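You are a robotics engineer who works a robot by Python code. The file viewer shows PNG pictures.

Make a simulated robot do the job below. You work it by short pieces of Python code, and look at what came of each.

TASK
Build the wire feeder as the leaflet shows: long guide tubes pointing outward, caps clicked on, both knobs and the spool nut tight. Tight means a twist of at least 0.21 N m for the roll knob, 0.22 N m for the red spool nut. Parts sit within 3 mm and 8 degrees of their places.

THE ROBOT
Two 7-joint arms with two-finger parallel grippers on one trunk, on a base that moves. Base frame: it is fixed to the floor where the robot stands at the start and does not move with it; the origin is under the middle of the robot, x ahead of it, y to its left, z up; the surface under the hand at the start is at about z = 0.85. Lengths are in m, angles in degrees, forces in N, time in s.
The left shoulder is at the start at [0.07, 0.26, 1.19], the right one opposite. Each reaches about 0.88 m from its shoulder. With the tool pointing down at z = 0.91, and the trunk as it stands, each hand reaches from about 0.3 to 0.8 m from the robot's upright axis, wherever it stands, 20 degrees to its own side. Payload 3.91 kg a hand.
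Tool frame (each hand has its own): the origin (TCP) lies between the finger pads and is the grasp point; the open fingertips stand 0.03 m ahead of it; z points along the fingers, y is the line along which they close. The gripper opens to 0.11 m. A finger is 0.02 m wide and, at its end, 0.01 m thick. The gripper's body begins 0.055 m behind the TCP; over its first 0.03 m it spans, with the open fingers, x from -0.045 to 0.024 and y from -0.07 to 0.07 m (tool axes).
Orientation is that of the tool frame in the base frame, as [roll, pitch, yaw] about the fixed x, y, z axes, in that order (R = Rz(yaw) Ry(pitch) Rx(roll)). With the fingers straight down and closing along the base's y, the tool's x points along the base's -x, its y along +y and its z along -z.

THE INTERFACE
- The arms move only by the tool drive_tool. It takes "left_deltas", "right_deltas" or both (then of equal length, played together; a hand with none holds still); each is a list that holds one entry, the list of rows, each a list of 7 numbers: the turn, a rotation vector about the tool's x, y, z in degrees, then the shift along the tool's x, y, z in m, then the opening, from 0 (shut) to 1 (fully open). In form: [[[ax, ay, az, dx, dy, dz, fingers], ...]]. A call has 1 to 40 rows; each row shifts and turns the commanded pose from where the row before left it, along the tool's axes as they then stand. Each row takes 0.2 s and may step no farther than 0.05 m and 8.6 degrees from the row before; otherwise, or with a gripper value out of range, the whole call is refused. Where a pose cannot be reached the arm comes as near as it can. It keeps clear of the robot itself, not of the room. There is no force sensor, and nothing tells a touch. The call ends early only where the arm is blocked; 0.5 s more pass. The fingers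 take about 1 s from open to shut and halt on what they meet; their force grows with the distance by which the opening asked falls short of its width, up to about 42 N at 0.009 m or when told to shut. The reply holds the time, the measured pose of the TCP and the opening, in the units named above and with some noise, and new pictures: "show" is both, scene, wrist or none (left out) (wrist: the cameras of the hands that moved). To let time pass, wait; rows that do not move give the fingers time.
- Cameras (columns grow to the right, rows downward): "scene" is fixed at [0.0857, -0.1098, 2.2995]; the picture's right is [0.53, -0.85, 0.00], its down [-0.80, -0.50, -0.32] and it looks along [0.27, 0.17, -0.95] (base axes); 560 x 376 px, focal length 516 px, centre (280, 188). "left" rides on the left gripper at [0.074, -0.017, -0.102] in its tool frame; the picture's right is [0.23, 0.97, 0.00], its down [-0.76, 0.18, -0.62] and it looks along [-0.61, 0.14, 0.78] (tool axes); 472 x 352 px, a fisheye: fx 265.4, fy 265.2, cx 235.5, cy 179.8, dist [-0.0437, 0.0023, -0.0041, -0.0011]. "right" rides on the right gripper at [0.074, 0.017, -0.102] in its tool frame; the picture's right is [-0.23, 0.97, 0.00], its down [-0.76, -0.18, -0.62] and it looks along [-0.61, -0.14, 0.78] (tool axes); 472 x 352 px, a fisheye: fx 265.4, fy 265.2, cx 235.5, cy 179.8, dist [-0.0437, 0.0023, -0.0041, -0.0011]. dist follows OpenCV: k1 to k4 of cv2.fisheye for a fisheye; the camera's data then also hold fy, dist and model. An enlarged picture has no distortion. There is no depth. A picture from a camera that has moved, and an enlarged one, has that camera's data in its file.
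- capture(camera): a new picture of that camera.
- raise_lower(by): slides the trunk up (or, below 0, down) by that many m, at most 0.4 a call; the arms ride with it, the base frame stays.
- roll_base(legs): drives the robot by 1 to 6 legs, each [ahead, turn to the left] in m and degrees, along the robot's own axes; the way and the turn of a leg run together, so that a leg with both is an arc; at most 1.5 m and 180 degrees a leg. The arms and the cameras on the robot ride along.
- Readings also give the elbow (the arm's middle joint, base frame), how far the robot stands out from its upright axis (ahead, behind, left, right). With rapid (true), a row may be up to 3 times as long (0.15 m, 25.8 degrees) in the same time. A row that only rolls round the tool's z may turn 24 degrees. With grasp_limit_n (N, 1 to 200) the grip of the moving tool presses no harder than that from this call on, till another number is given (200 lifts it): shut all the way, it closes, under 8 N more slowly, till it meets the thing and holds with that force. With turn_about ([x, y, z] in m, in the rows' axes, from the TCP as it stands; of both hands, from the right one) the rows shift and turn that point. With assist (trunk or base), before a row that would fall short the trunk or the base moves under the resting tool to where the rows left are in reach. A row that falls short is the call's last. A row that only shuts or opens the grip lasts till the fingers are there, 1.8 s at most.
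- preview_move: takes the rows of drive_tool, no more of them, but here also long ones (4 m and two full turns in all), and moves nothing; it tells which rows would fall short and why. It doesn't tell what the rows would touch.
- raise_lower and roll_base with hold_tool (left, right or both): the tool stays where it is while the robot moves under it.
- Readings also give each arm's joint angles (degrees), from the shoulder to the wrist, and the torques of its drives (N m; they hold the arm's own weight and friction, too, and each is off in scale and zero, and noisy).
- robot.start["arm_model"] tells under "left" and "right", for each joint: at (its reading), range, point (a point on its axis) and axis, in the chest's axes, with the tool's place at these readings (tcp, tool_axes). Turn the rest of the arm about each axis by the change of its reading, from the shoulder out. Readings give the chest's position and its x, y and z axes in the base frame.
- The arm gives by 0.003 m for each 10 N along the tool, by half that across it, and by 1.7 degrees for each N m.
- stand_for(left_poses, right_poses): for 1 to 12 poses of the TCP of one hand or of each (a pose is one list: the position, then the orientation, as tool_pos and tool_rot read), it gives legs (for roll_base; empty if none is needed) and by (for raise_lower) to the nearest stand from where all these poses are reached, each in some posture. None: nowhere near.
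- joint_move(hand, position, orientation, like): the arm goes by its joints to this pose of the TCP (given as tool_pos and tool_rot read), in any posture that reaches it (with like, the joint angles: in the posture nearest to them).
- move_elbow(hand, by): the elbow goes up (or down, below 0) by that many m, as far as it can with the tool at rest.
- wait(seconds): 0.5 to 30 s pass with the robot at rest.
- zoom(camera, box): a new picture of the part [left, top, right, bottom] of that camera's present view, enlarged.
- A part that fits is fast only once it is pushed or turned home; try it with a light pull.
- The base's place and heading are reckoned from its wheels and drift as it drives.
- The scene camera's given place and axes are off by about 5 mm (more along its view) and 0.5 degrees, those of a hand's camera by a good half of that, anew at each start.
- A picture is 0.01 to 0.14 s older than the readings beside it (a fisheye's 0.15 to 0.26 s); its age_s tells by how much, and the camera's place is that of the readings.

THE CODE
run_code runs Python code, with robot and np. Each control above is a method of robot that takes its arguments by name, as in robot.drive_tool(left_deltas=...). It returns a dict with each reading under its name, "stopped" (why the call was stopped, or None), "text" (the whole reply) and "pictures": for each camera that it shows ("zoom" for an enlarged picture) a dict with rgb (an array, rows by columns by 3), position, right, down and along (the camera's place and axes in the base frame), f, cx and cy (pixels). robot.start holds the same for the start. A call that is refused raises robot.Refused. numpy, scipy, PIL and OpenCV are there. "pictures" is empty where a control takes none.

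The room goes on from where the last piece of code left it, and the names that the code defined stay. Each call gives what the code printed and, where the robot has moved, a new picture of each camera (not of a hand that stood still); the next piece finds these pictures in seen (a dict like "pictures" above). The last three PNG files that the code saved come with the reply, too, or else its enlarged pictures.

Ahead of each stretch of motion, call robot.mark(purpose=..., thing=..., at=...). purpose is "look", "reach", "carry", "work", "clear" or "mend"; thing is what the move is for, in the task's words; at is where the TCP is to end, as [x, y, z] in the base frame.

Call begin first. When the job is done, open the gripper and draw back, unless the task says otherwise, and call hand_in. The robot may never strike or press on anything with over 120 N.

Request:
begin()

```text
The code runs in /workdir/runs/start0.
clock: 0.0
left_tool_pos: [0.4892, 0.4018, 1.2034]
left_tool_rot: [180.0, 0.0, -180.0]
left_width: 0.1099
left_joint angles: [-26.4, 146.7, 31.0, 95.1, -73.4, 47.2, 131.5]
left_joint torques: [23.39, 4.41, 5.09, -6.42, -0.05, 0.03, 0.02]
left_elbow: [0.2371, 0.4555, 1.4711]
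right_tool_pos: [0.4566, 0.0078, 1.1426]
right_tool_rot: [-179.9, 0.1, -180.0]
right_width: 0.1098
right_joint angles: [132.2, -1.0, -106.9, 94.9, -68.1, 40.5, -172.5]
right_joint torques: [19.22, 6.31, 4.44, -3.97, -0.12, 0.07, -0.05]
right_elbow: [0.3557, -0.2253, 1.4383]
trunk travel left (down, up): [-0.7, 0.24]
robot x, y, heading: [-0.0039, 0.0004, -0.2]
stands out: [0.543, 0.284, 0.537, 0.323]
chest position: [0.0007, 0.0005, 1.1894]
chest axes: [[1.0, 0.0, -0.0002], [0.0, 1.0, -0.0002], [0.0002, 0.0002, 1.0]]
at 0 s; pictures: scene, right, left
```

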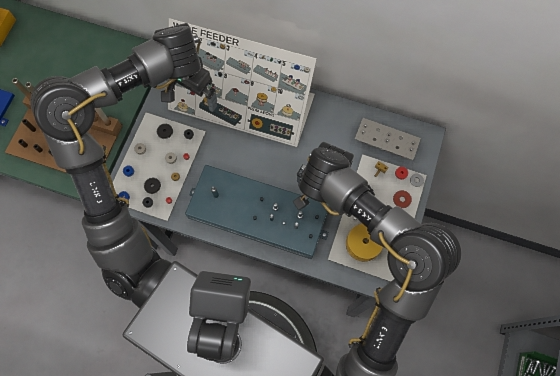

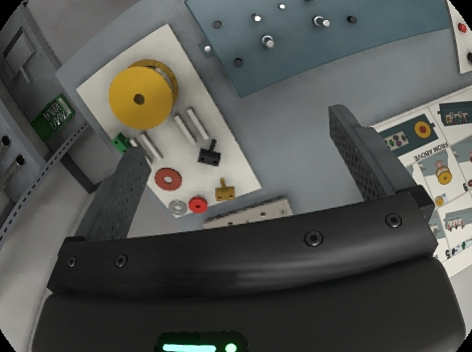

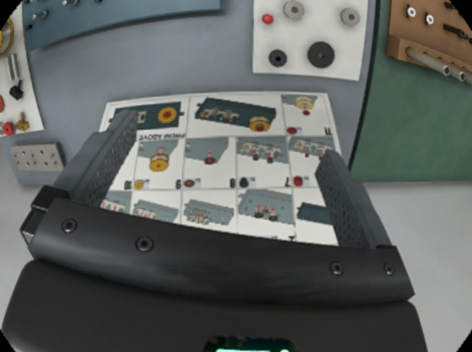

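```python
print(robot.start.keys())
print(robot.start["arm_model"])
from PIL import Image
def sv(r,name,key='zoom'):
    p=r['pictures'][key]; Image.fromarray(p['rgb']).save(name); return p
z=robot.zoom(camera='scene',box=[160,10,325,150]); p=sv(z,'a.png'); print(z['text']); print({k:v for k,v in p.items() if k!='rgb'}, p['rgb'].shape)
z=robot.zoom(camera='scene',box=[105,105,225,225]); p=sv(z,'b.png')
z=robot.zoom(camera='scene',box=[180,150,340,270]); p=sv(z,'c.png')
```

```text
dict_keys(['stopped', 'text', 'clock', 'left_tool_pos', 'left_tool_rot', 'left_width', 'left_joint angles', 'left_joint torques', 'left_elbow', 'right_tool_pos', 'right_tool_rot', 'right_width', 'right_joint angles', 'right_joint torques', 'right_elbow', 'trunk travel left (down, up)', 'robot x, y, heading', 'stands out', 'chest position', 'chest axes', 'pictures', 'arm_model'])
{'left': {'at': [-26.39, 146.68, 31.02, 95.14, -73.43, 47.25, 131.5], 'range': [[-66.0, 170.0], [-23.0, 147.0], [-147.0, 147.0], [2.0, 144.0], [-84.0, 84.0], [-115.0, 115.0], [-172.0, 172.0]], 'point': [[0.0698, 0.1876, 0.0001], [0.0698, 0.2599, 0.0001], [0.1119, 0.3223, 0.0851], [0.238, 0.4544, 0.2795], [0.4508, 0.3592, 0.2573], [0.4885, 0.4019, 0.2047], [0.4885, 0.4019, 0.1497]], 'axis': [[0.0, -1.0, -0.0002], [0.8959, 0.0001, -0.4443], [-0.3712, -0.5492, -0.7487], [0.2525, 0.7162, -0.6506], [-0.4498, -0.5085, -0.7343], [-0.749, 0.6625, 0.0001], [0.0001, 0.0, 1.0]], 'slides': [False, False, False, False, False, False, False], 'tcp': [0.4885, 0.4019, 0.0147], 'tool_axes': [[-1.0, -0.0001, 0.0001], [-0.0001, 1.0, 0.0], [-0.0001, 0.0, -1.0]]}, 'right': {'at': [132.2, -1.0, -106.85, 94.94, -68.13, 40.51, -172.46], 'range': [[-66.0, 170.0], [-23.0, 147.0], [-147.0, 147.0], [2.0, 144.0], [-84.0, 84.0], [-115.0, 115.0], [-172.0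, 172.0]], 'point': [[0.0698, -0.188, 0.0001], [0.0698, -0.2604, 0.0], [0.1539, -0.2584, 0.0763], [0.3557, -0.2241, 0.2472], [0.4064, -0.0001, 0.2017], [0.4564, 0.0065, 0.1428], [0.4564, 0.0066, 0.0878]], 'axis': [[0.0, -1.0, -0.0002], [0.6718, 0.0001, -0.7407], [0.7406, 0.0174, 0.6717], [-0.6467, 0.2897, 0.7056], [0.7536, 0.0997, 0.6498], [-0.1315, 0.9913, 0.0003], [0.0002, 0.0003, -1.0]], 'slides': [False, False, False, False, False, False, False], 'tcp': [0.4564, 0.0066, -0.0472], 'tool_axes': [[-1.0, -0.0002, -0.0002], [-0.0002, 1.0, 0.0003], [0.0002, 0.0003, -1.0]]}}
2.69 times; it has an f, cx and cy of its own
{'position': array([ 0.0857, -0.1098,  2.2995]), 'right': array([ 0.5294, -0.8484,  0.    ]), 'down': array([-0.8047, -0.5021, -0.3168]), 'along': array([ 0.2688,  0.1677, -0.9485]), 'f': 1387.2, 'cx': 380.7, 'cy': 478.1, 'age_s': 0.065} (376, 560, 3)
at 0 s; pictures: a.png, b.png, c.png
```

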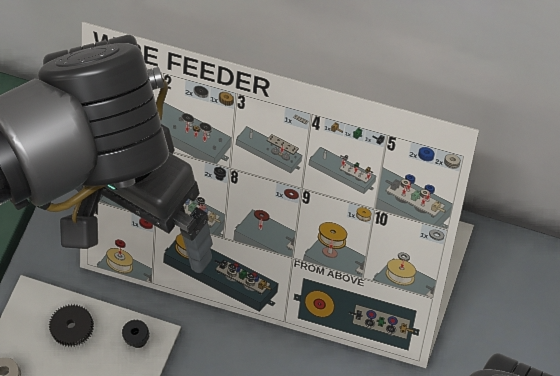

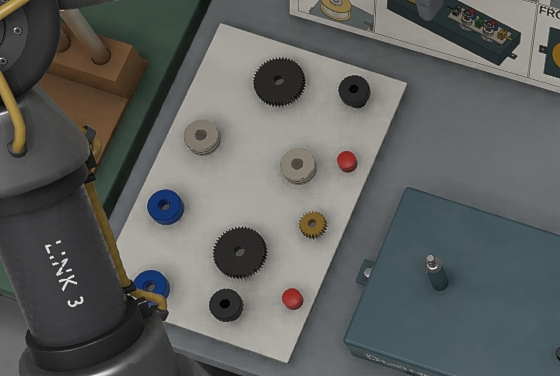

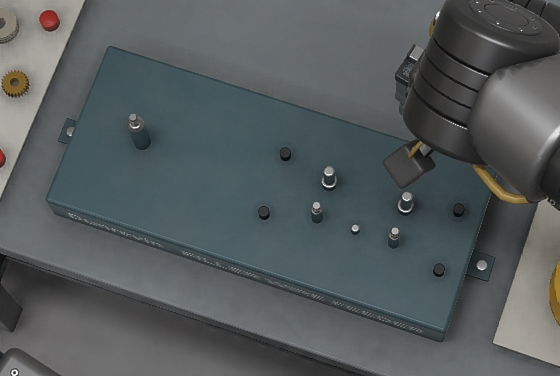

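```python
def Z(cam,box,name,scale=2,rot=0):
    z=robot.zoom(camera=cam,box=box); p=z['pictures']['zoom']
    im=Image.fromarray(p['rgb']); 
    if scale!=1: im=im.resize((int(im.width*scale),int(im.height*scale)),Image.LANCZOS)
    if rot: im=im.rotate(rot,expand=True)
    im.save(name); return p
Z('scene',[222,42,315,104],'a.png')
Z('scene',[222,85,315,147],'b.png')
Z('scene',[165,25,258,87],'c.png')
```

```text
at 0 s; pictures: a.png, b.png, c.png
```

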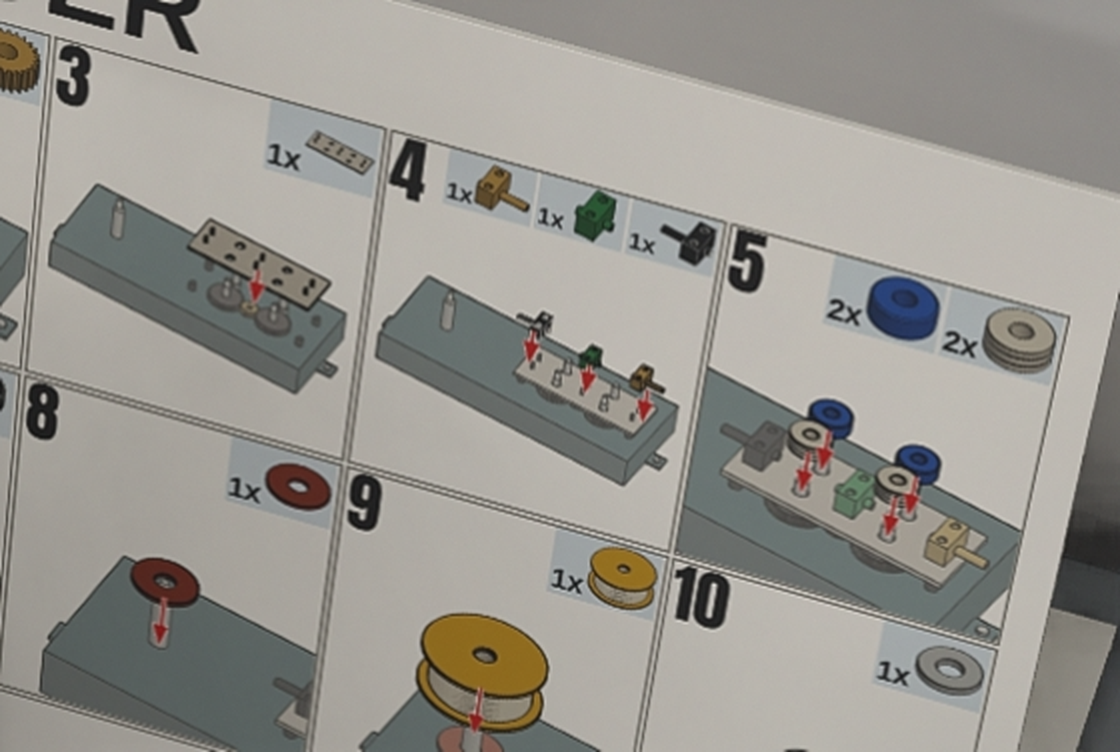

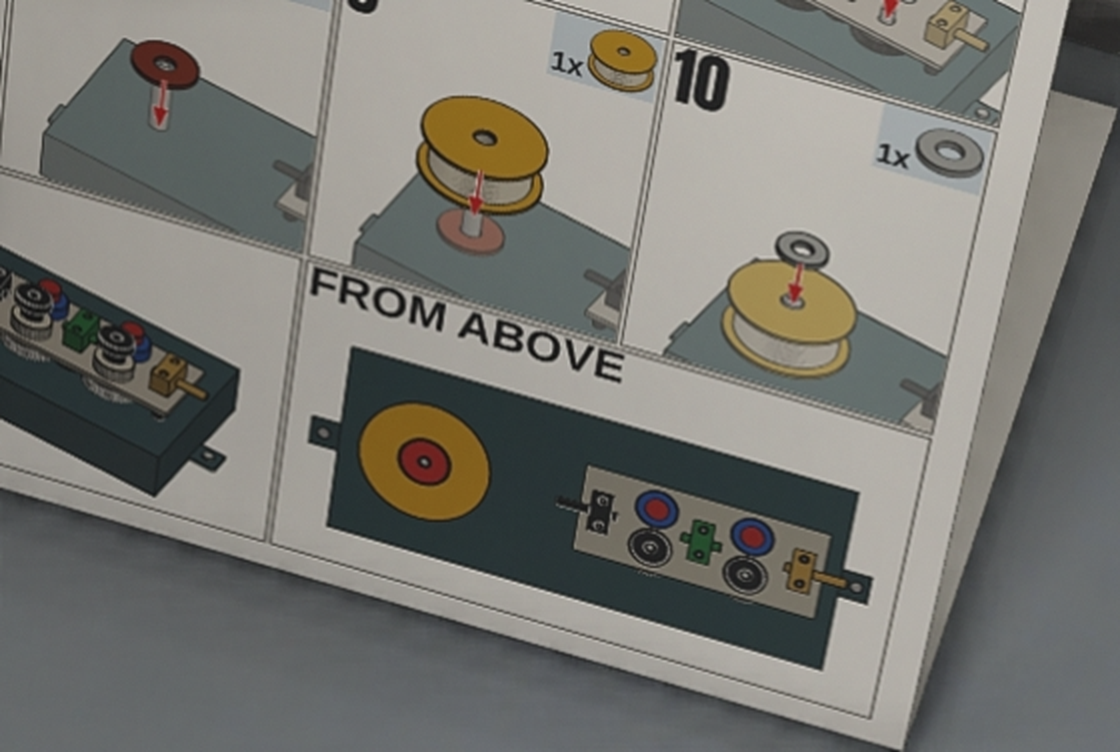

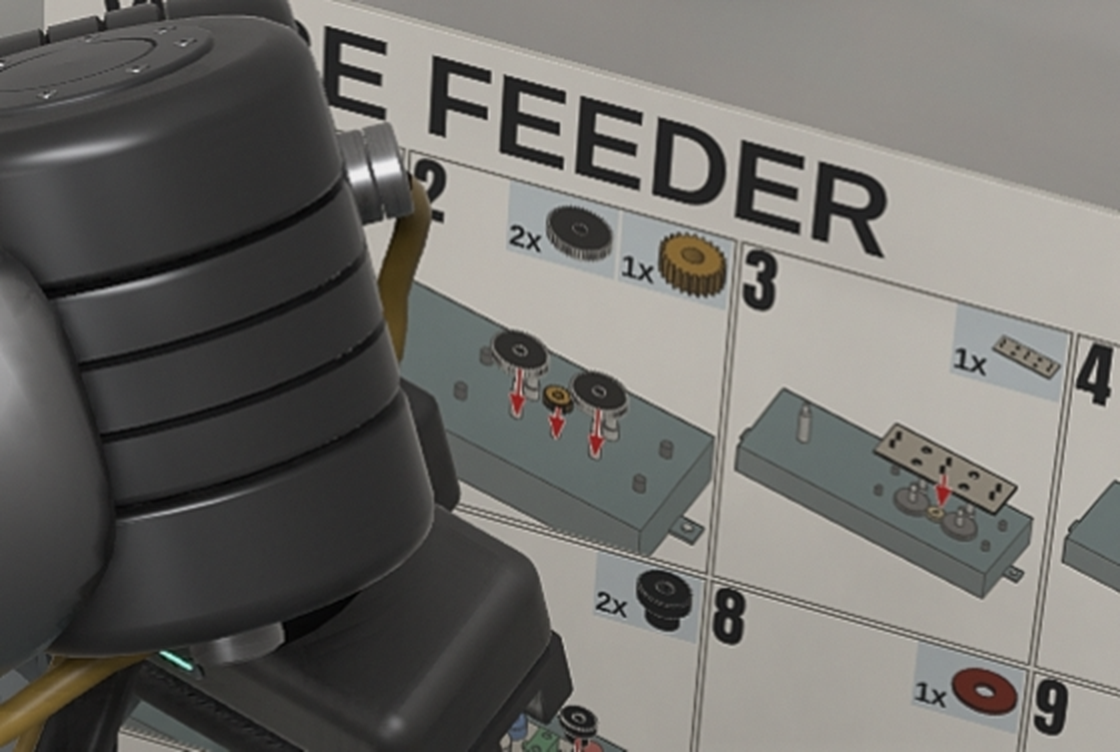

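```python
Z('left',[220,130,350,250],'a.png',rot=180)
Z('left',[110,130,250,250],'b.png',rot=180)
Z('left',[180,80,345,180],'c.png',rot=180)
```

```text
at 0 s; pictures: a.png, b.png, c.png
```

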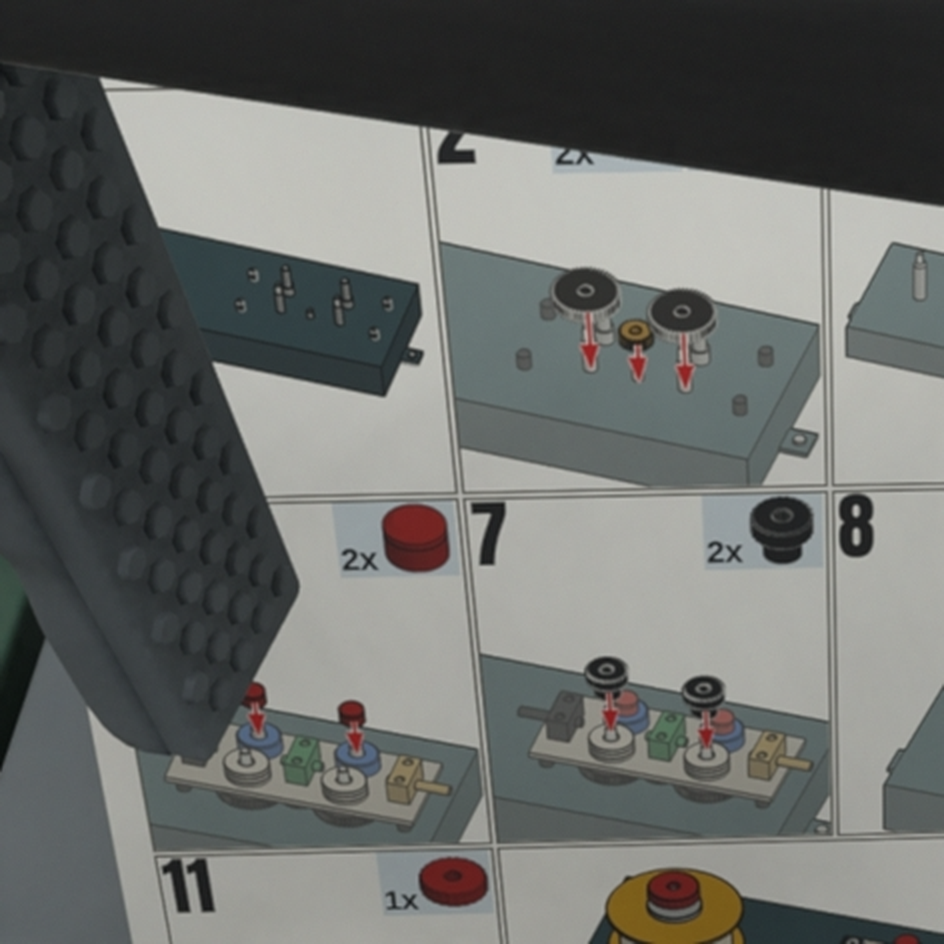

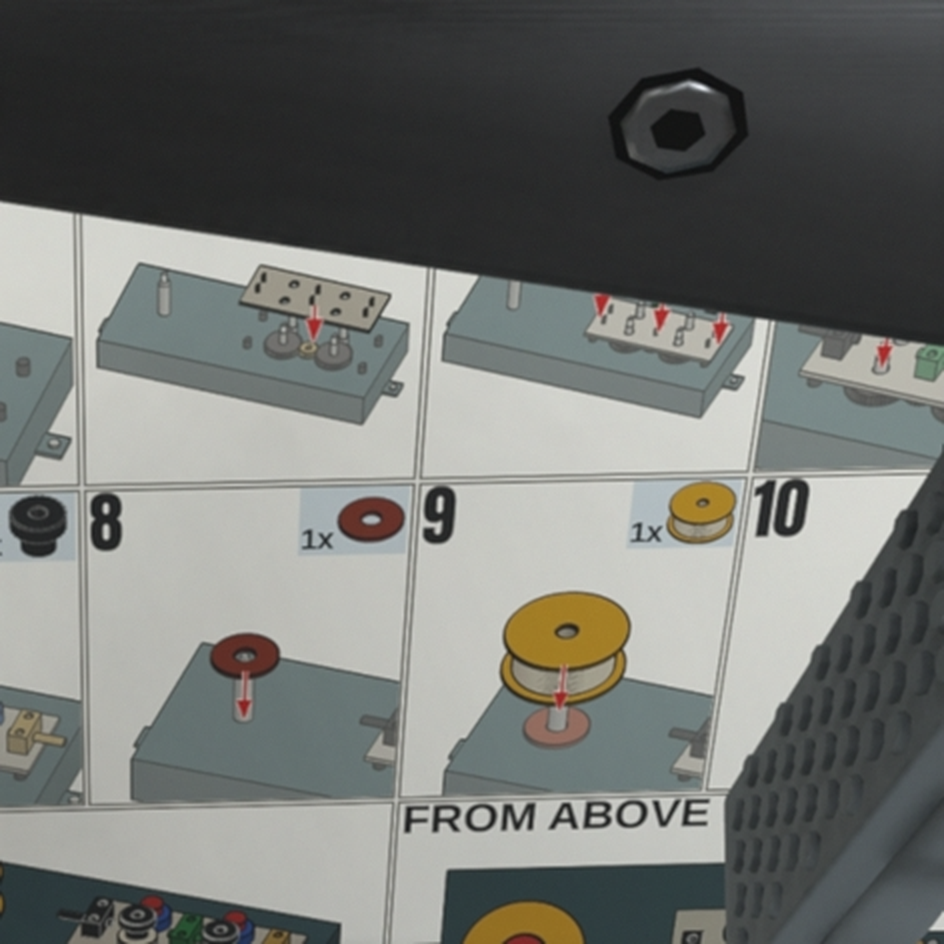

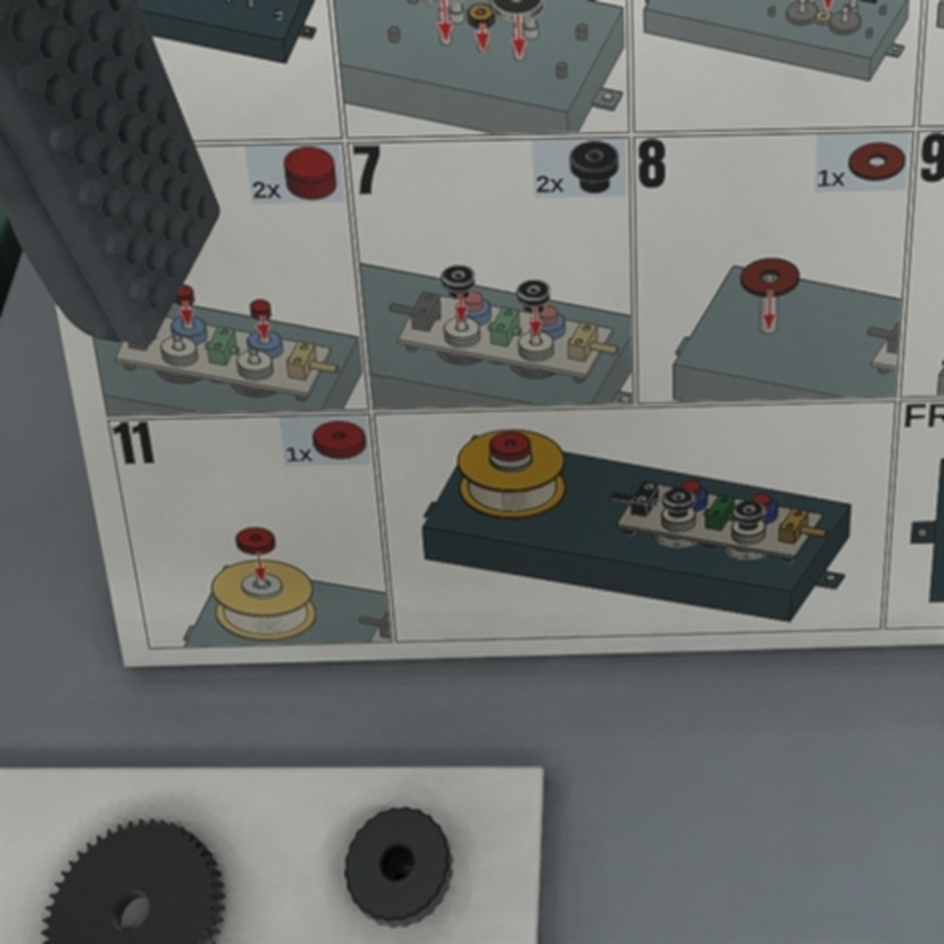

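```python
Z('scene',[345,110,438,175],'a.png')
Z('scene',[340,150,440,220],'b.png')
Z('right',[70,20,270,230],'c.png')
```

```text
at 0 s; pictures: a.png, b.png, c.png
```

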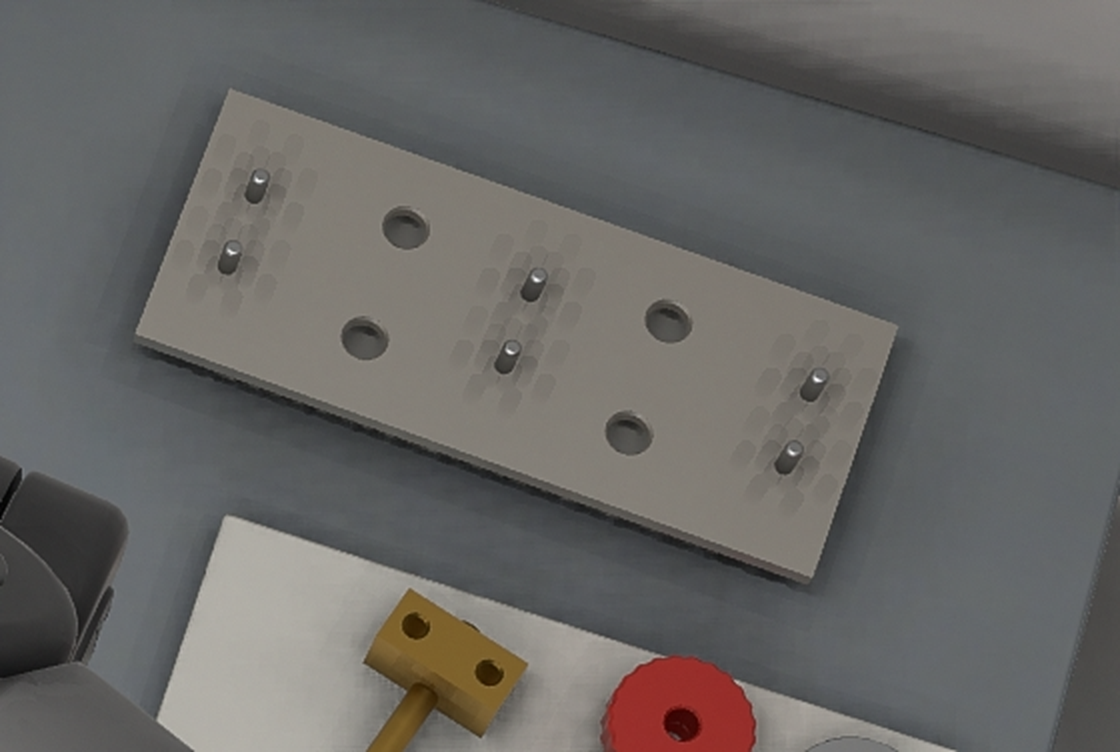

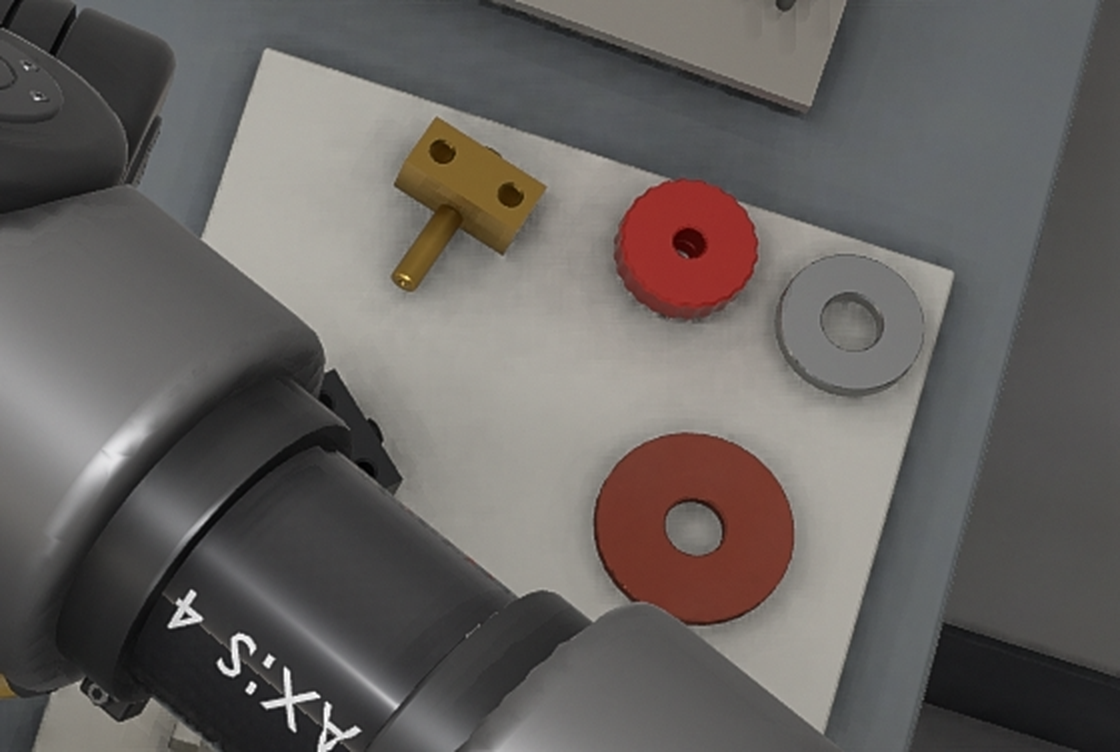

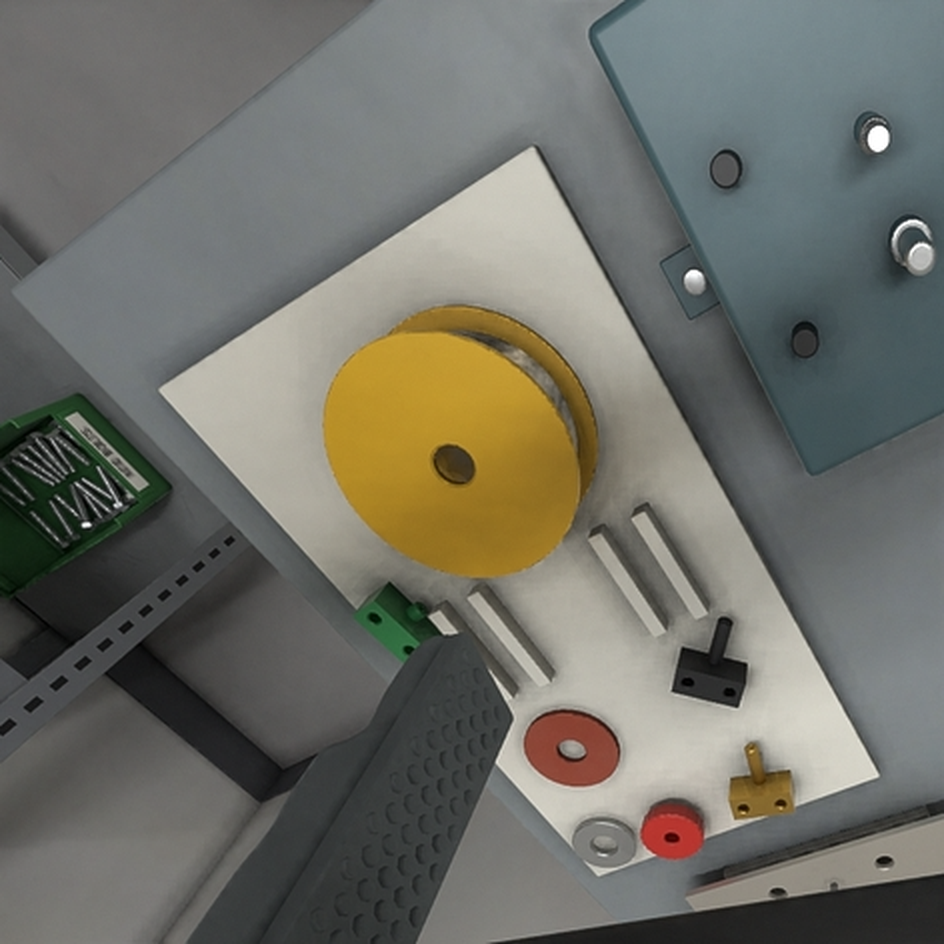

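```python
import cv2, pickle
from scipy.spatial.transform import Rotation as Rot
np.set_printoptions(precision=4,suppress=True,linewidth=150)
def ray(p,u,v):
    if 'dist' in p and p.get('dist') is not None and np.any(np.array(p['dist'])!=0):
        K=np.array([[p['f'],0,p['cx']],[0,p.get('fy',p['f']),p['cy']],[0,0,1.]])
        x,y=cv2.fisheye.undistortPoints(np.array([[[u,v]]],float),K,np.array(p['dist'],float))[0,0]
    else:
        x=(u-p['cx'])/p['f']; y=(v-p['cy'])/p['f']
    d=np.array(p['along'])+x*np.array(p['right'])+y*np.array(p['down'])
    return np.array(p['position'],float), d/np.linalg.norm(d)
def onz(p,u,v,z):
    o,d=ray(p,u,v); return o+d*(z-o[2])/d[2]
def proj(p,P):
    P=np.atleast_2d(np.array(P,float))-np.array(p['position'])
    c=np.c_[P@np.array(p['right']),P@np.array(p['down']),P@np.array(p['along'])]
    if 'dist' in p and p.get('dist') is not None and np.any(np.array(p['dist'])!=0):
        r=np.hypot(c[:,0],c[:,1]); th=np.arctan2(r,c[:,2]); k=p['dist']
        thd=th*(1+k[0]*th**2+k[1]*th**4+k[2]*th**6+k[3]*th**8)
        s=thd/np.maximum(r,1e-12)
        return np.c_[p['cx']+p['f']*s*c[:,0],p['cy']+p.get('fy',p['f'])*s*c[:,1]]
    return np.c_[p['cx']+p['f']*c[:,0]/c[:,2],p['cy']+p['f']*c[:,1]/c[:,2]]
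def tri(rays):
    A=np.zeros((3,3)); b=np.zeros(3)
    for o,d in rays:
        M=np.eye(3)-np.outer(d,d); A+=M; b+=M@o
    P=np.linalg.solve(A,b)
    return P,[float(np.linalg.norm(np.cross(P-o,d))) for o,d in rays]
for c in ['scene','left','right']:
    print(c,{k:v for k,v in robot.start['pictures'][c].items() if k!='rgb'})
S1=Z('scene',[240,175,333,237],'a.png')
R1=Z('right',[205,0,365,90],'b.png')
L1=Z('left',[0,0,150,100],'c.png')
print({k:v for k,v in R1.items() if k!='rgb'},R1['rgb'].shape)
```

```text
scene {'position': array([ 0.0857, -0.1098,  2.2995]), 'right': array([ 0.5294, -0.8484,  0.    ]), 'down': array([-0.8047, -0.5021, -0.3168]), 'along': array([ 0.2688,  0.1677, -0.9485]), 'f': 516.5, 'cx': 280.0, 'cy': 188.0, 'age_s': 0.065}
left {'position': array([0.4152, 0.3852, 1.3059]), 'right': array([-0.227 ,  0.9739, -0.0009]), 'down': array([0.7617, 0.1782, 0.6228]), 'along': array([ 0.6068,  0.1407, -0.7823]), 'f': 265.4, 'cx': 235.5, 'cy': 179.8, 'fy': 265.2, 'dist': array([-0.0437,  0.0023, -0.0041, -0.0011]), 'model': 'fisheye', 'age_s': 0.199}
right {'position': array([0.3836, 0.0247, 1.2451]), 'right': array([ 0.2279,  0.9737, -0.0007]), 'down': array([ 0.7617, -0.1778,  0.623 ]), 'along': array([ 0.6065, -0.1426, -0.7822]), 'f': 265.4, 'cx': 235.5, 'cy': 179.8, 'fy': 265.2, 'dist': array([-0.0437,  0.0023, -0.0041, -0.0011]), 'model': 'fisheye', 'age_s': 0.241}
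{'position': array([0.3836, 0.0247, 1.2451]), 'right': array([ 0.2279,  0.9737, -0.0007]), 'down': array([ 0.7617, -0.1778,  0.623 ]), 'along': array([ 0.6065, -0.1426, -0.7822]), 'f': 571.7, 'cx': 80.6, 'cy': 609.3, 'age_s': 0.241} (472, 472, 3)
at 0 s; pictures: a.png, b.png, c.png
```

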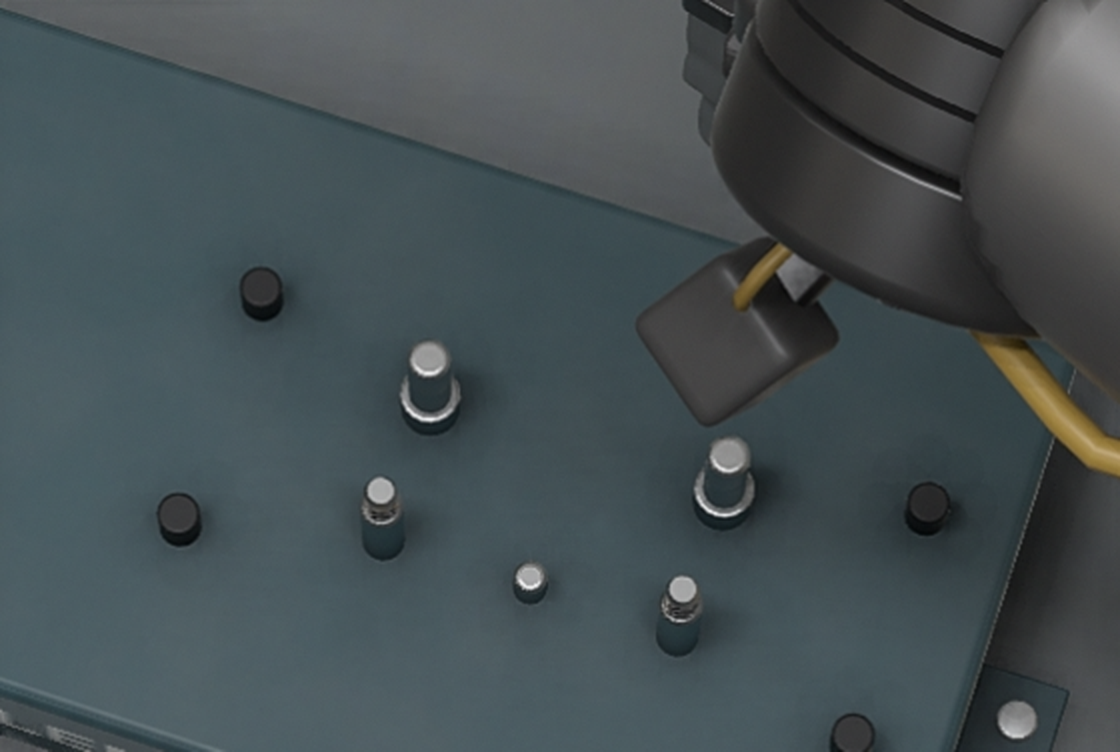

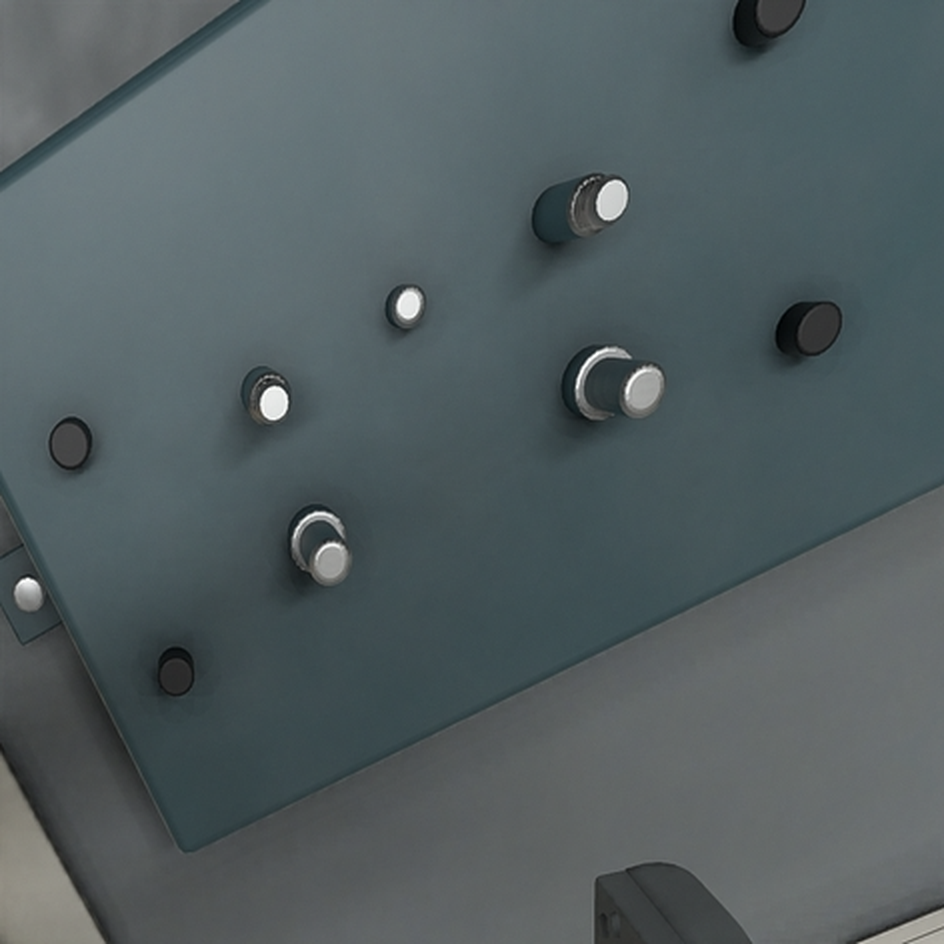

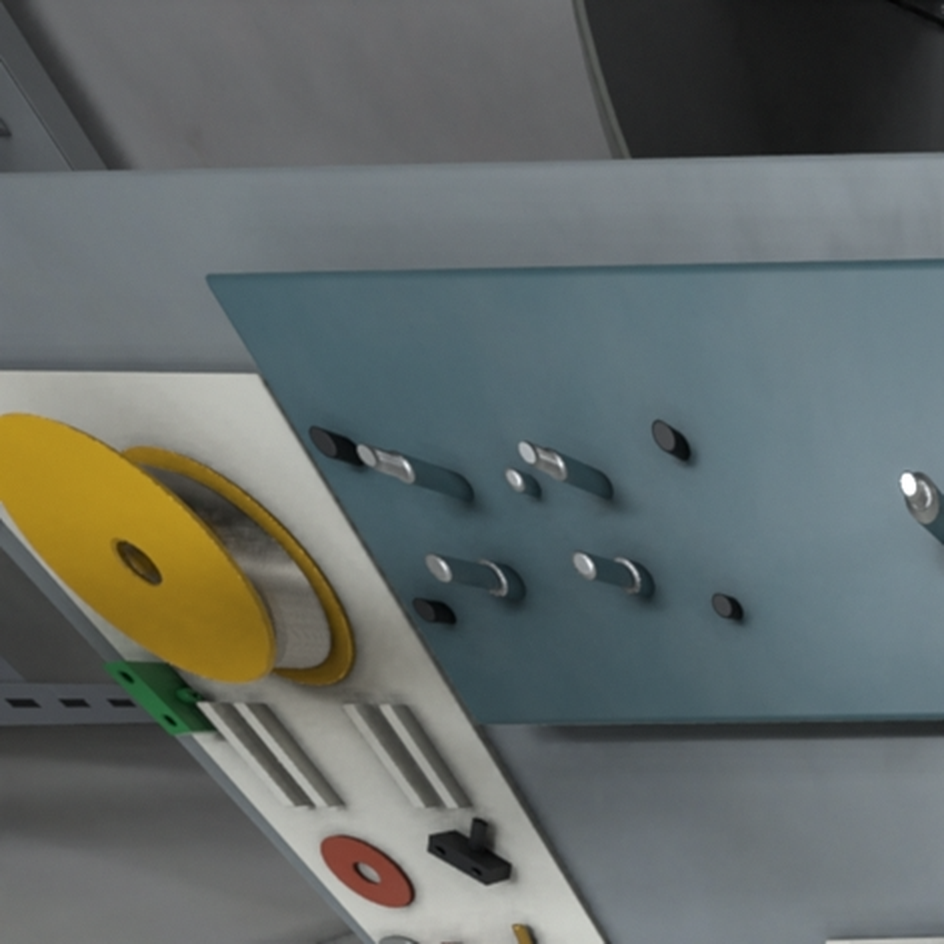

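```python
def r2(p,u,v,s=2): return ray(p,u/s,v/s)
F={'D1':[(380,491),(611,199),(527,452)],'D2':[(682,589),(274,404),(365,455)],'P':[(530,576),(408,304),(514,479)],
'I1':[(429,357),(643,388),(583,566)],'I2':[(730,455),(329,563),(439,568)],'A':[(261,286),(815,327),(724,605)],'B':[(178,512),(780,10),(665,437)],
'C':[(929,501),(176,678),(427,610)],'D':[(853,733),(70,443),(325,441)]}
for k,v in F.items():
    rs=[r2(p,*uv) for p,uv in zip([S1,R1,L1],v)]
    P,e=tri(rs); print(k,P,np.round(e,4),'RL',tri(rs[1:])[0],np.round(tri(rs[1:])[1],4))
S2=Z('scene',[122,108,215,170],'a.png')
S3=Z('scene',[105,160,198,222],'b.png')
L2=Z('left',[245,0,375,90],'c.png')
```

```text
D1 [0.3896 0.1113 0.9436] [0.0039 0.0038 0.0013] RL [0.3891 0.1139 0.9454] [0.0017 0.0017]
D2 [0.4068 0.0412 0.9427] [0.0033 0.0038 0.0011] RL [0.4063 0.0441 0.9458] [0.0017 0.0017]
P [0.3982 0.0764 0.9098] [0.0037 0.0041 0.0013] RL [0.3976 0.079  0.9124] [0.002 0.002]
I1 [0.423  0.1194 0.94  ] [0.0039 0.0042 0.0015] RL [0.4223 0.122  0.9419] [0.0021 0.0021]
I2 [0.4404 0.0489 0.9375] [0.0034 0.0039 0.001 ] RL [0.4396 0.0519 0.9405] [0.0016 0.0016]
A [0.4236 0.1671 0.9109] [0.0045 0.0039 0.0015] RL [0.4226 0.1696 0.9124] [0.0016 0.0016]
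B [0.3679 0.1535 0.9123] [0.0041 0.0035 0.0014] RL [0.3675 0.1561 0.914 ] [0.0012 0.0012]
C [0.4632 0.007  0.908 ] [0.003  0.0036 0.0008] RL [0.4621 0.0103 0.9119] [0.0013 0.0013]
D [ 0.4058 -0.0063  0.9091] [0.0032 0.0039 0.0009] RL [ 0.405  -0.0029  0.9128] [0.0017 0.0017]
at 0 s; pictures: a.png, b.png, c.png
```

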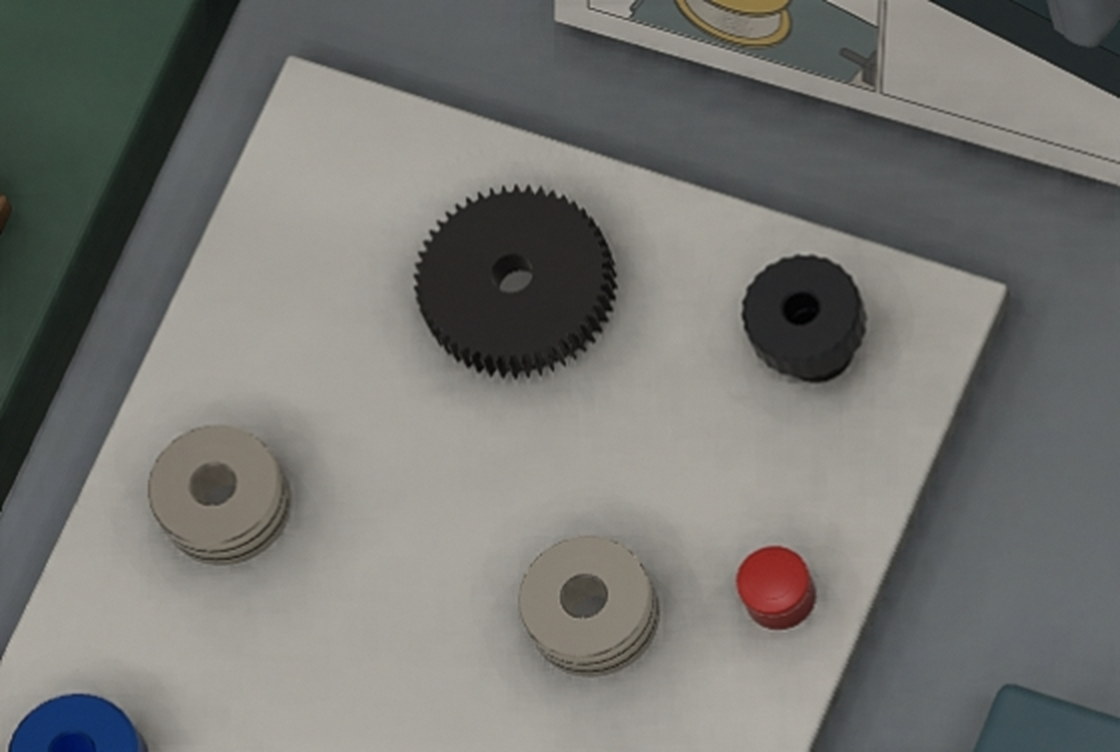

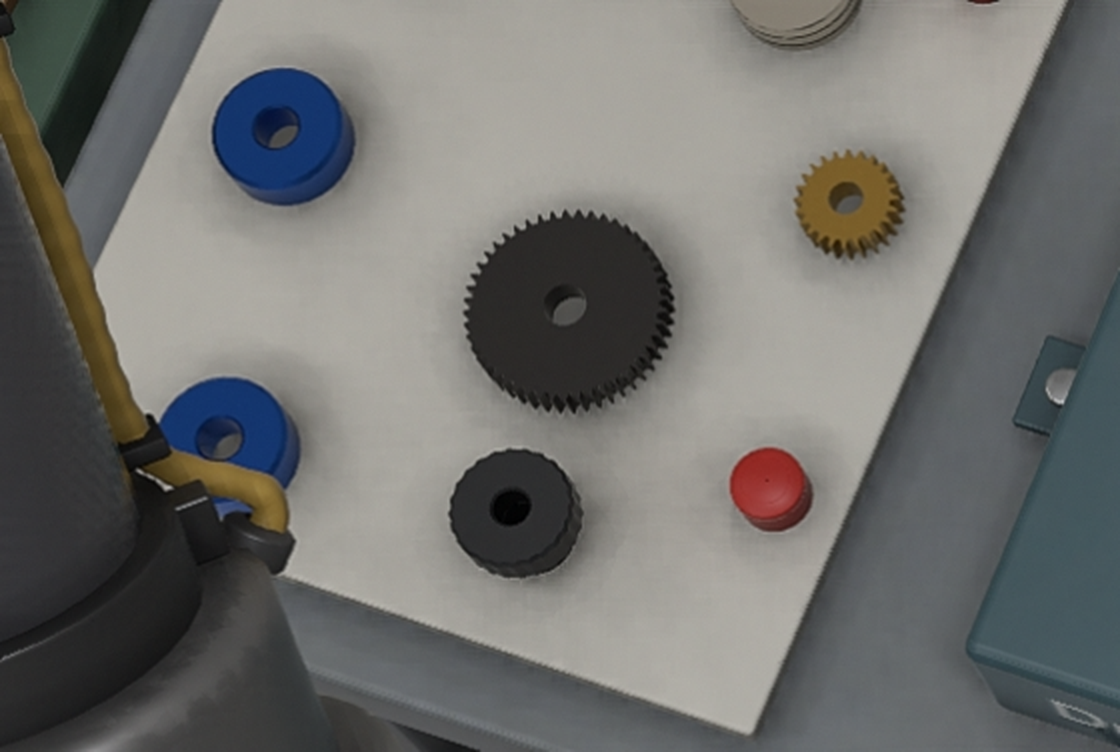

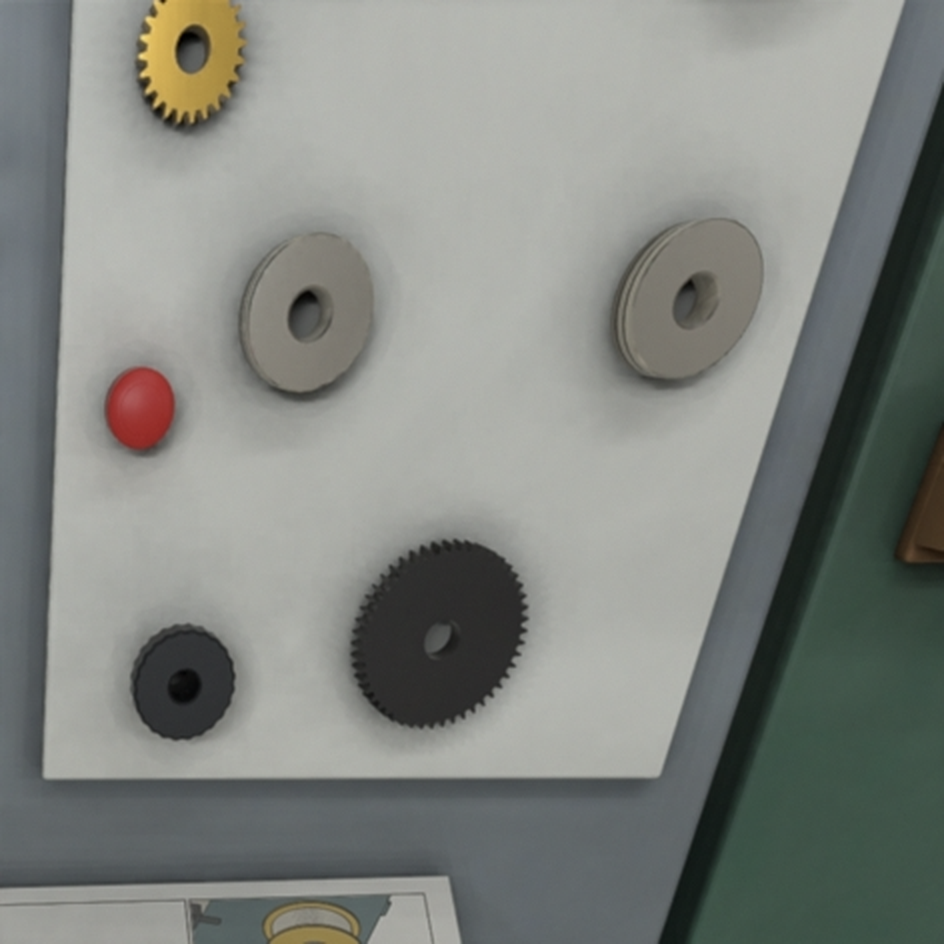

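```python
import time
t=time.time()
for i in range(5):
    r=robot.capture(camera='left'); p=r['pictures']['left']
    print(p['position'],p['along'],p['right'],[k for k in r.keys()] if i==0 else '')
print(time.time()-t); print(r['text'])
print([m for m in dir(robot) if not m.startswith('_')])
r=robot.preview_move(left_deltas=[[[0,0,0,0,0,0.01,1]]]); print(r)
for nm,a,b in [('gearA',(S2,512,272),(L2,441,638)),('knobA',(S2,800,308),(L2,184,685)),('steel1',(S2,213,483),(L2,696,299)),('steel2',(S2,584,595),(L2,311,314)),('capA',(S2,773,578),(L2,141,407)),('pinion',(S3,845,197),(L2,192,48)),('corner',(S2,1006,286),(L2,44,777)),('corner2',(S2,290,57),(L2,660,775))]:
    print(nm,*tri([r2(*a),r2(*b)]))
```

```text
[0.4152 0.3852 1.3059] [ 0.6068  0.1407 -0.7823] [-0.227   0.9739 -0.0009] ['stopped', 'text', 'taken', 'pictures']
[0.4152 0.3852 1.3059] [ 0.6068  0.1407 -0.7823] [-0.227   0.9739 -0.0009] 
[0.4152 0.3852 1.3059] [ 0.6068  0.1407 -0.7823] [-0.227   0.9739 -0.0009] 
[0.4152 0.3852 1.3059] [ 0.6068  0.1407 -0.7823] [-0.227   0.9739 -0.0009] 
[0.4152 0.3852 1.3059] [ 0.6068  0.1407 -0.7823] [-0.227   0.9739 -0.0009] 
3.5047287940979004
taken
['Refused', 'start']
{'stopped': None, 'text': 'every row is in reach', 'every row is in reach': '', 'pictures': {}}
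gearA [0.4607 0.5415 0.8687] [0.003628914582044858, 0.0036289145820449357]
knobA [0.4921 0.4749 0.8616] [0.002625117647802407, 0.002625117647802378]
steel1 [0.3732 0.5645 0.882 ] [0.0032481011315822787, 0.0032481011315821564]
steel2 [0.399  0.4748 0.8674] [0.003465264328051409, 0.0034652643280513344]
capA [0.4286 0.4392 0.861 ] [0.0031264064541956754, 0.0031264064541956338]
pinion [0.3581 0.4284 0.8645] [0.0028976450404624913, 0.002897645040462428]
corner [0.5351 0.4451 0.83  ] [0.0015522730077503059, 0.001552273007750429]
corner2 [0.4731 0.6078 0.902 ] [0.0031859239596573516, 0.003185923959657377]
at 0 s; pictures: scene
```

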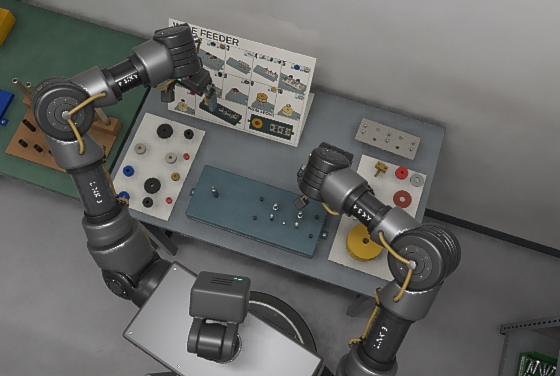

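```python
R0=Rot.from_euler('xyz',[180,0,180],degrees=True)
def Rpsi(psi,tilt=(0,0)): return Rot.from_euler('z',psi,degrees=True)*R0*Rot.from_rotvec(np.radians([tilt[0],tilt[1],0]))
def meas(r,h): return np.array(r[h+'_tool_pos']),Rot.from_euler('xyz',r[h+'_tool_rot'],degrees=True)
def psi_of(R): 
    x=R.apply([-1,0,0]); return np.degrees(np.arctan2(x[1],x[0]))
# commanded state: x,y,z,psi,opening(m),tiltx,tilty
CMD={h:np.r_[robot.start[h+'_tool_pos'],0.,0.11,0,0] for h in ['left','right']}
LAST=robot.start; LOG=[]
def st(h,p=None,psi=None,w=None,tilt=None,base=None,dz=0,d=None):
    s=(CMD[h] if base is None else base).copy()
    if p is not None: s[:len(p)]=p
    if d is not None: s[:len(d)]+=d
    s[2]+=dz
    if psi is not None: s[3]=psi
    if w is not None: s[4]=w
    if tilt is not None: s[5:7]=tilt
    return s
def dense(s0,wps,blend):
    P=[s0]+list(wps); out=[P[0]]; cur=P[0]
    for i in range(1,len(P)):
        if i<len(P)-1:
            la=np.linalg.norm(P[i][:3]-P[i-1][:3]); lb=np.linalg.norm(P[i+1][:3]-P[i][:3])
            fa=min(0.5,blend/max(la,1e-9)); fb=min(0.5,blend/max(lb,1e-9))
            a=P[i]+(P[i-1]-P[i])*fa; b=P[i]+(P[i+1]-P[i])*fb
            out+=[cur+(a-cur)*t for t in np.linspace(0,1,40)[1:]]
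            out+=[(1-t)**2*a+2*t*(1-t)*P[i]+t*t*b for t in np.linspace(0,1,30)[1:]]; cur=b
        else: out+=[cur+(P[i]-cur)*t for t in np.linspace(0,1,40)[1:]]
    return np.array(out)
def plen(D,v,wv):
    d=np.diff(D,axis=0)
    return np.r_[0,np.cumsum(np.maximum.reduce([np.linalg.norm(d[:,:3],axis=1)/v,np.linalg.norm(d[:,[3,5,6]],axis=1)/wv,np.abs(d[:,4])/0.03])+1e-9)]
def ease(n):
    w=np.ones(n)
    if n>=5: w[0]=.45; w[-1]=.3; w[-2]=.7
    elif n>=3: w[0]=.6; w[-1]=.5
    return w
def nrows(L):
    n=1
    while ease(n).sum()<L-1e-6: n+=1
    return n
def sample(D,L,n):
    w=ease(n); t=np.cumsum(w)/w.sum()*L[-1]
    return np.array([np.interp(t,L,D[:,k]) for k in range(D.shape[1])]).T
def torows(s0,S):
    rows=[]; p=s0[:3]; R=Rpsi(s0[3],s0[5:7])
    for s in S:
        R2=Rpsi(s[3],s[5:7]); 
        rows.append([float(x) for x in np.r_[np.degrees((R.inv()*R2).as_rotvec()),R.inv().apply(s[:3]-p),np.clip(s[4]/0.11,0,1)]]); p=s[:3]; R=R2
    return rows
def plan(moves,v=0.04,wv=8.0,blend=0.04,n=None):
    Ds={h:dense(CMD[h],w,blend) for h,w in moves.items()}; Ls={h:plen(D,v,wv) for h,D in Ds.items()}
    n=n or max(nrows(L[-1]) for L in Ls.values())
    return {h:sample(Ds[h],Ls[h],n) for h in moves}
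def run(SS,show='wrist',quiet=False,**kw):
    global LAST
    args={h+'_deltas':[torows(CMD[h],S)] for h,S in SS.items()}
    r=robot.drive_tool(show=show,**args,**kw); LAST=r
    for h,S in SS.items():
        CMD[h]=S[-1].copy(); p,R=meas(r,h)
        e=np.degrees((Rpsi(CMD[h][3],CMD[h][5:7]).inv()*R).as_rotvec())
        if not quiet: print(h,'n',len(S),'pos',p,'err mm',np.round((p-CMD[h][:3])*1e3,1),'rot err',np.round(e,2),'psi %.1f'%CMD[h][3],'w',r[h+'_width'],'\n   q',r[h+'_joint angles'],'tq',r[h+'_joint torques'])
    if r['stopped']: print('STOPPED',r['stopped'],r['text'])
    LOG.append(({h:CMD[h].copy() for h in CMD},{k:v for k,v in r.items() if k!='pictures'},{c:{k:v for k,v in p.items() if k!='rgb'} for c,p in r['pictures'].items()}))
    return r
def go(left=None,right=None,v=0.04,wv=8.0,blend=0.04,n=None,**kw):
    mv={h:w for h,w in [('left',left),('right',right)] if w is not None}
    return run(plan(mv,v,wv,blend,n),**kw)
def pv(left=None,right=None,v=0.04,wv=8.0,blend=0.04):
    mv={h:w for h,w in [('left',left),('right',right)] if w is not None}
    SS=plan(mv,v,wv,blend); r=robot.preview_move(**{h+'_deltas':[torows(CMD[h],S)] for h,S in SS.items()}); print([len(S) for S in SS.values()],r['text'])
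for nm,p,uv,z in [('gearA',S2,(512,272),.862),('gearB',S3,(565,304),.862),('pinion',S3,(845,197),.862),('capA',S2,(773,578),.866),('capB',S3,(768,482),.866),('knobA',S2,(800,308),.876),('knobB',S3,(511,507),.876),('steelA',S2,(213,483),.866),('steelB',S2,(584,595),.866),('blueA',S3,(276,128),.866),('blueB',S3,(219,438),.866)]:
    print(nm,onz(p,uv[0]/2,uv[1]/2,z))
print('plate',onz(robot.start['pictures']['scene'],388,139,0.865))
pv(left=[st('left',[0.36,0.428,1.0],-76,0.05),st('left',[0.36,0.428,0.885],-76,0.05)],right=[st('right',[0.56,-0.17,1.08],-25)])
pv(left=[st('left',[0.398,0.079,1.0],-76,0.05),st('left',[0.398,0.079,0.93],-76,0.05)])
pv(left=[st('left',[0.406,0.044,1.0],-116,0.05),st('left',[0.406,0.044,0.93],-116,0.05)])
```

```text
gearA [0.4639 0.541  0.862 ]
gearB [0.3015 0.4687 0.862 ]
pinion [0.3603 0.4269 0.862 ]
capA [0.4297 0.4352 0.866 ]
capB [0.2903 0.3985 0.866 ]
knobA [0.4903 0.4678 0.876 ]
knobB [0.2512 0.4435 0.876 ]
steelA [0.3766 0.5685 0.866 ]
steelB [0.4012 0.4724 0.866 ]
blueA [0.3002 0.5546 0.866 ]
blueB [0.2291 0.5176 0.866 ]
plate [ 0.7977 -0.0506  0.865 ]
[14, 14] every row is in reach
[13] left hand would fall short: row 7, 8, 9, 10, 11 (row 7: joint 2, 5 at its end (1 is at the shoulder); short by 0.021 m and 4.0 degrees; another posture of the arm reaches the last pose; with assist the robot looks for a place from which the rows are in reach)
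[18] left hand would fall short: row 9, 10, 11, 12, 13, 14, 15, 16 (row 9: joint 2, 5 at its end (1 is at the shoulder); short by 0.017 m and 5.0 degrees; the last pose is in reach with the trunk moved by 0.15 m; with assist the robot looks for a place from which the rows are in reach)
at 0 s; pictures: scene
```

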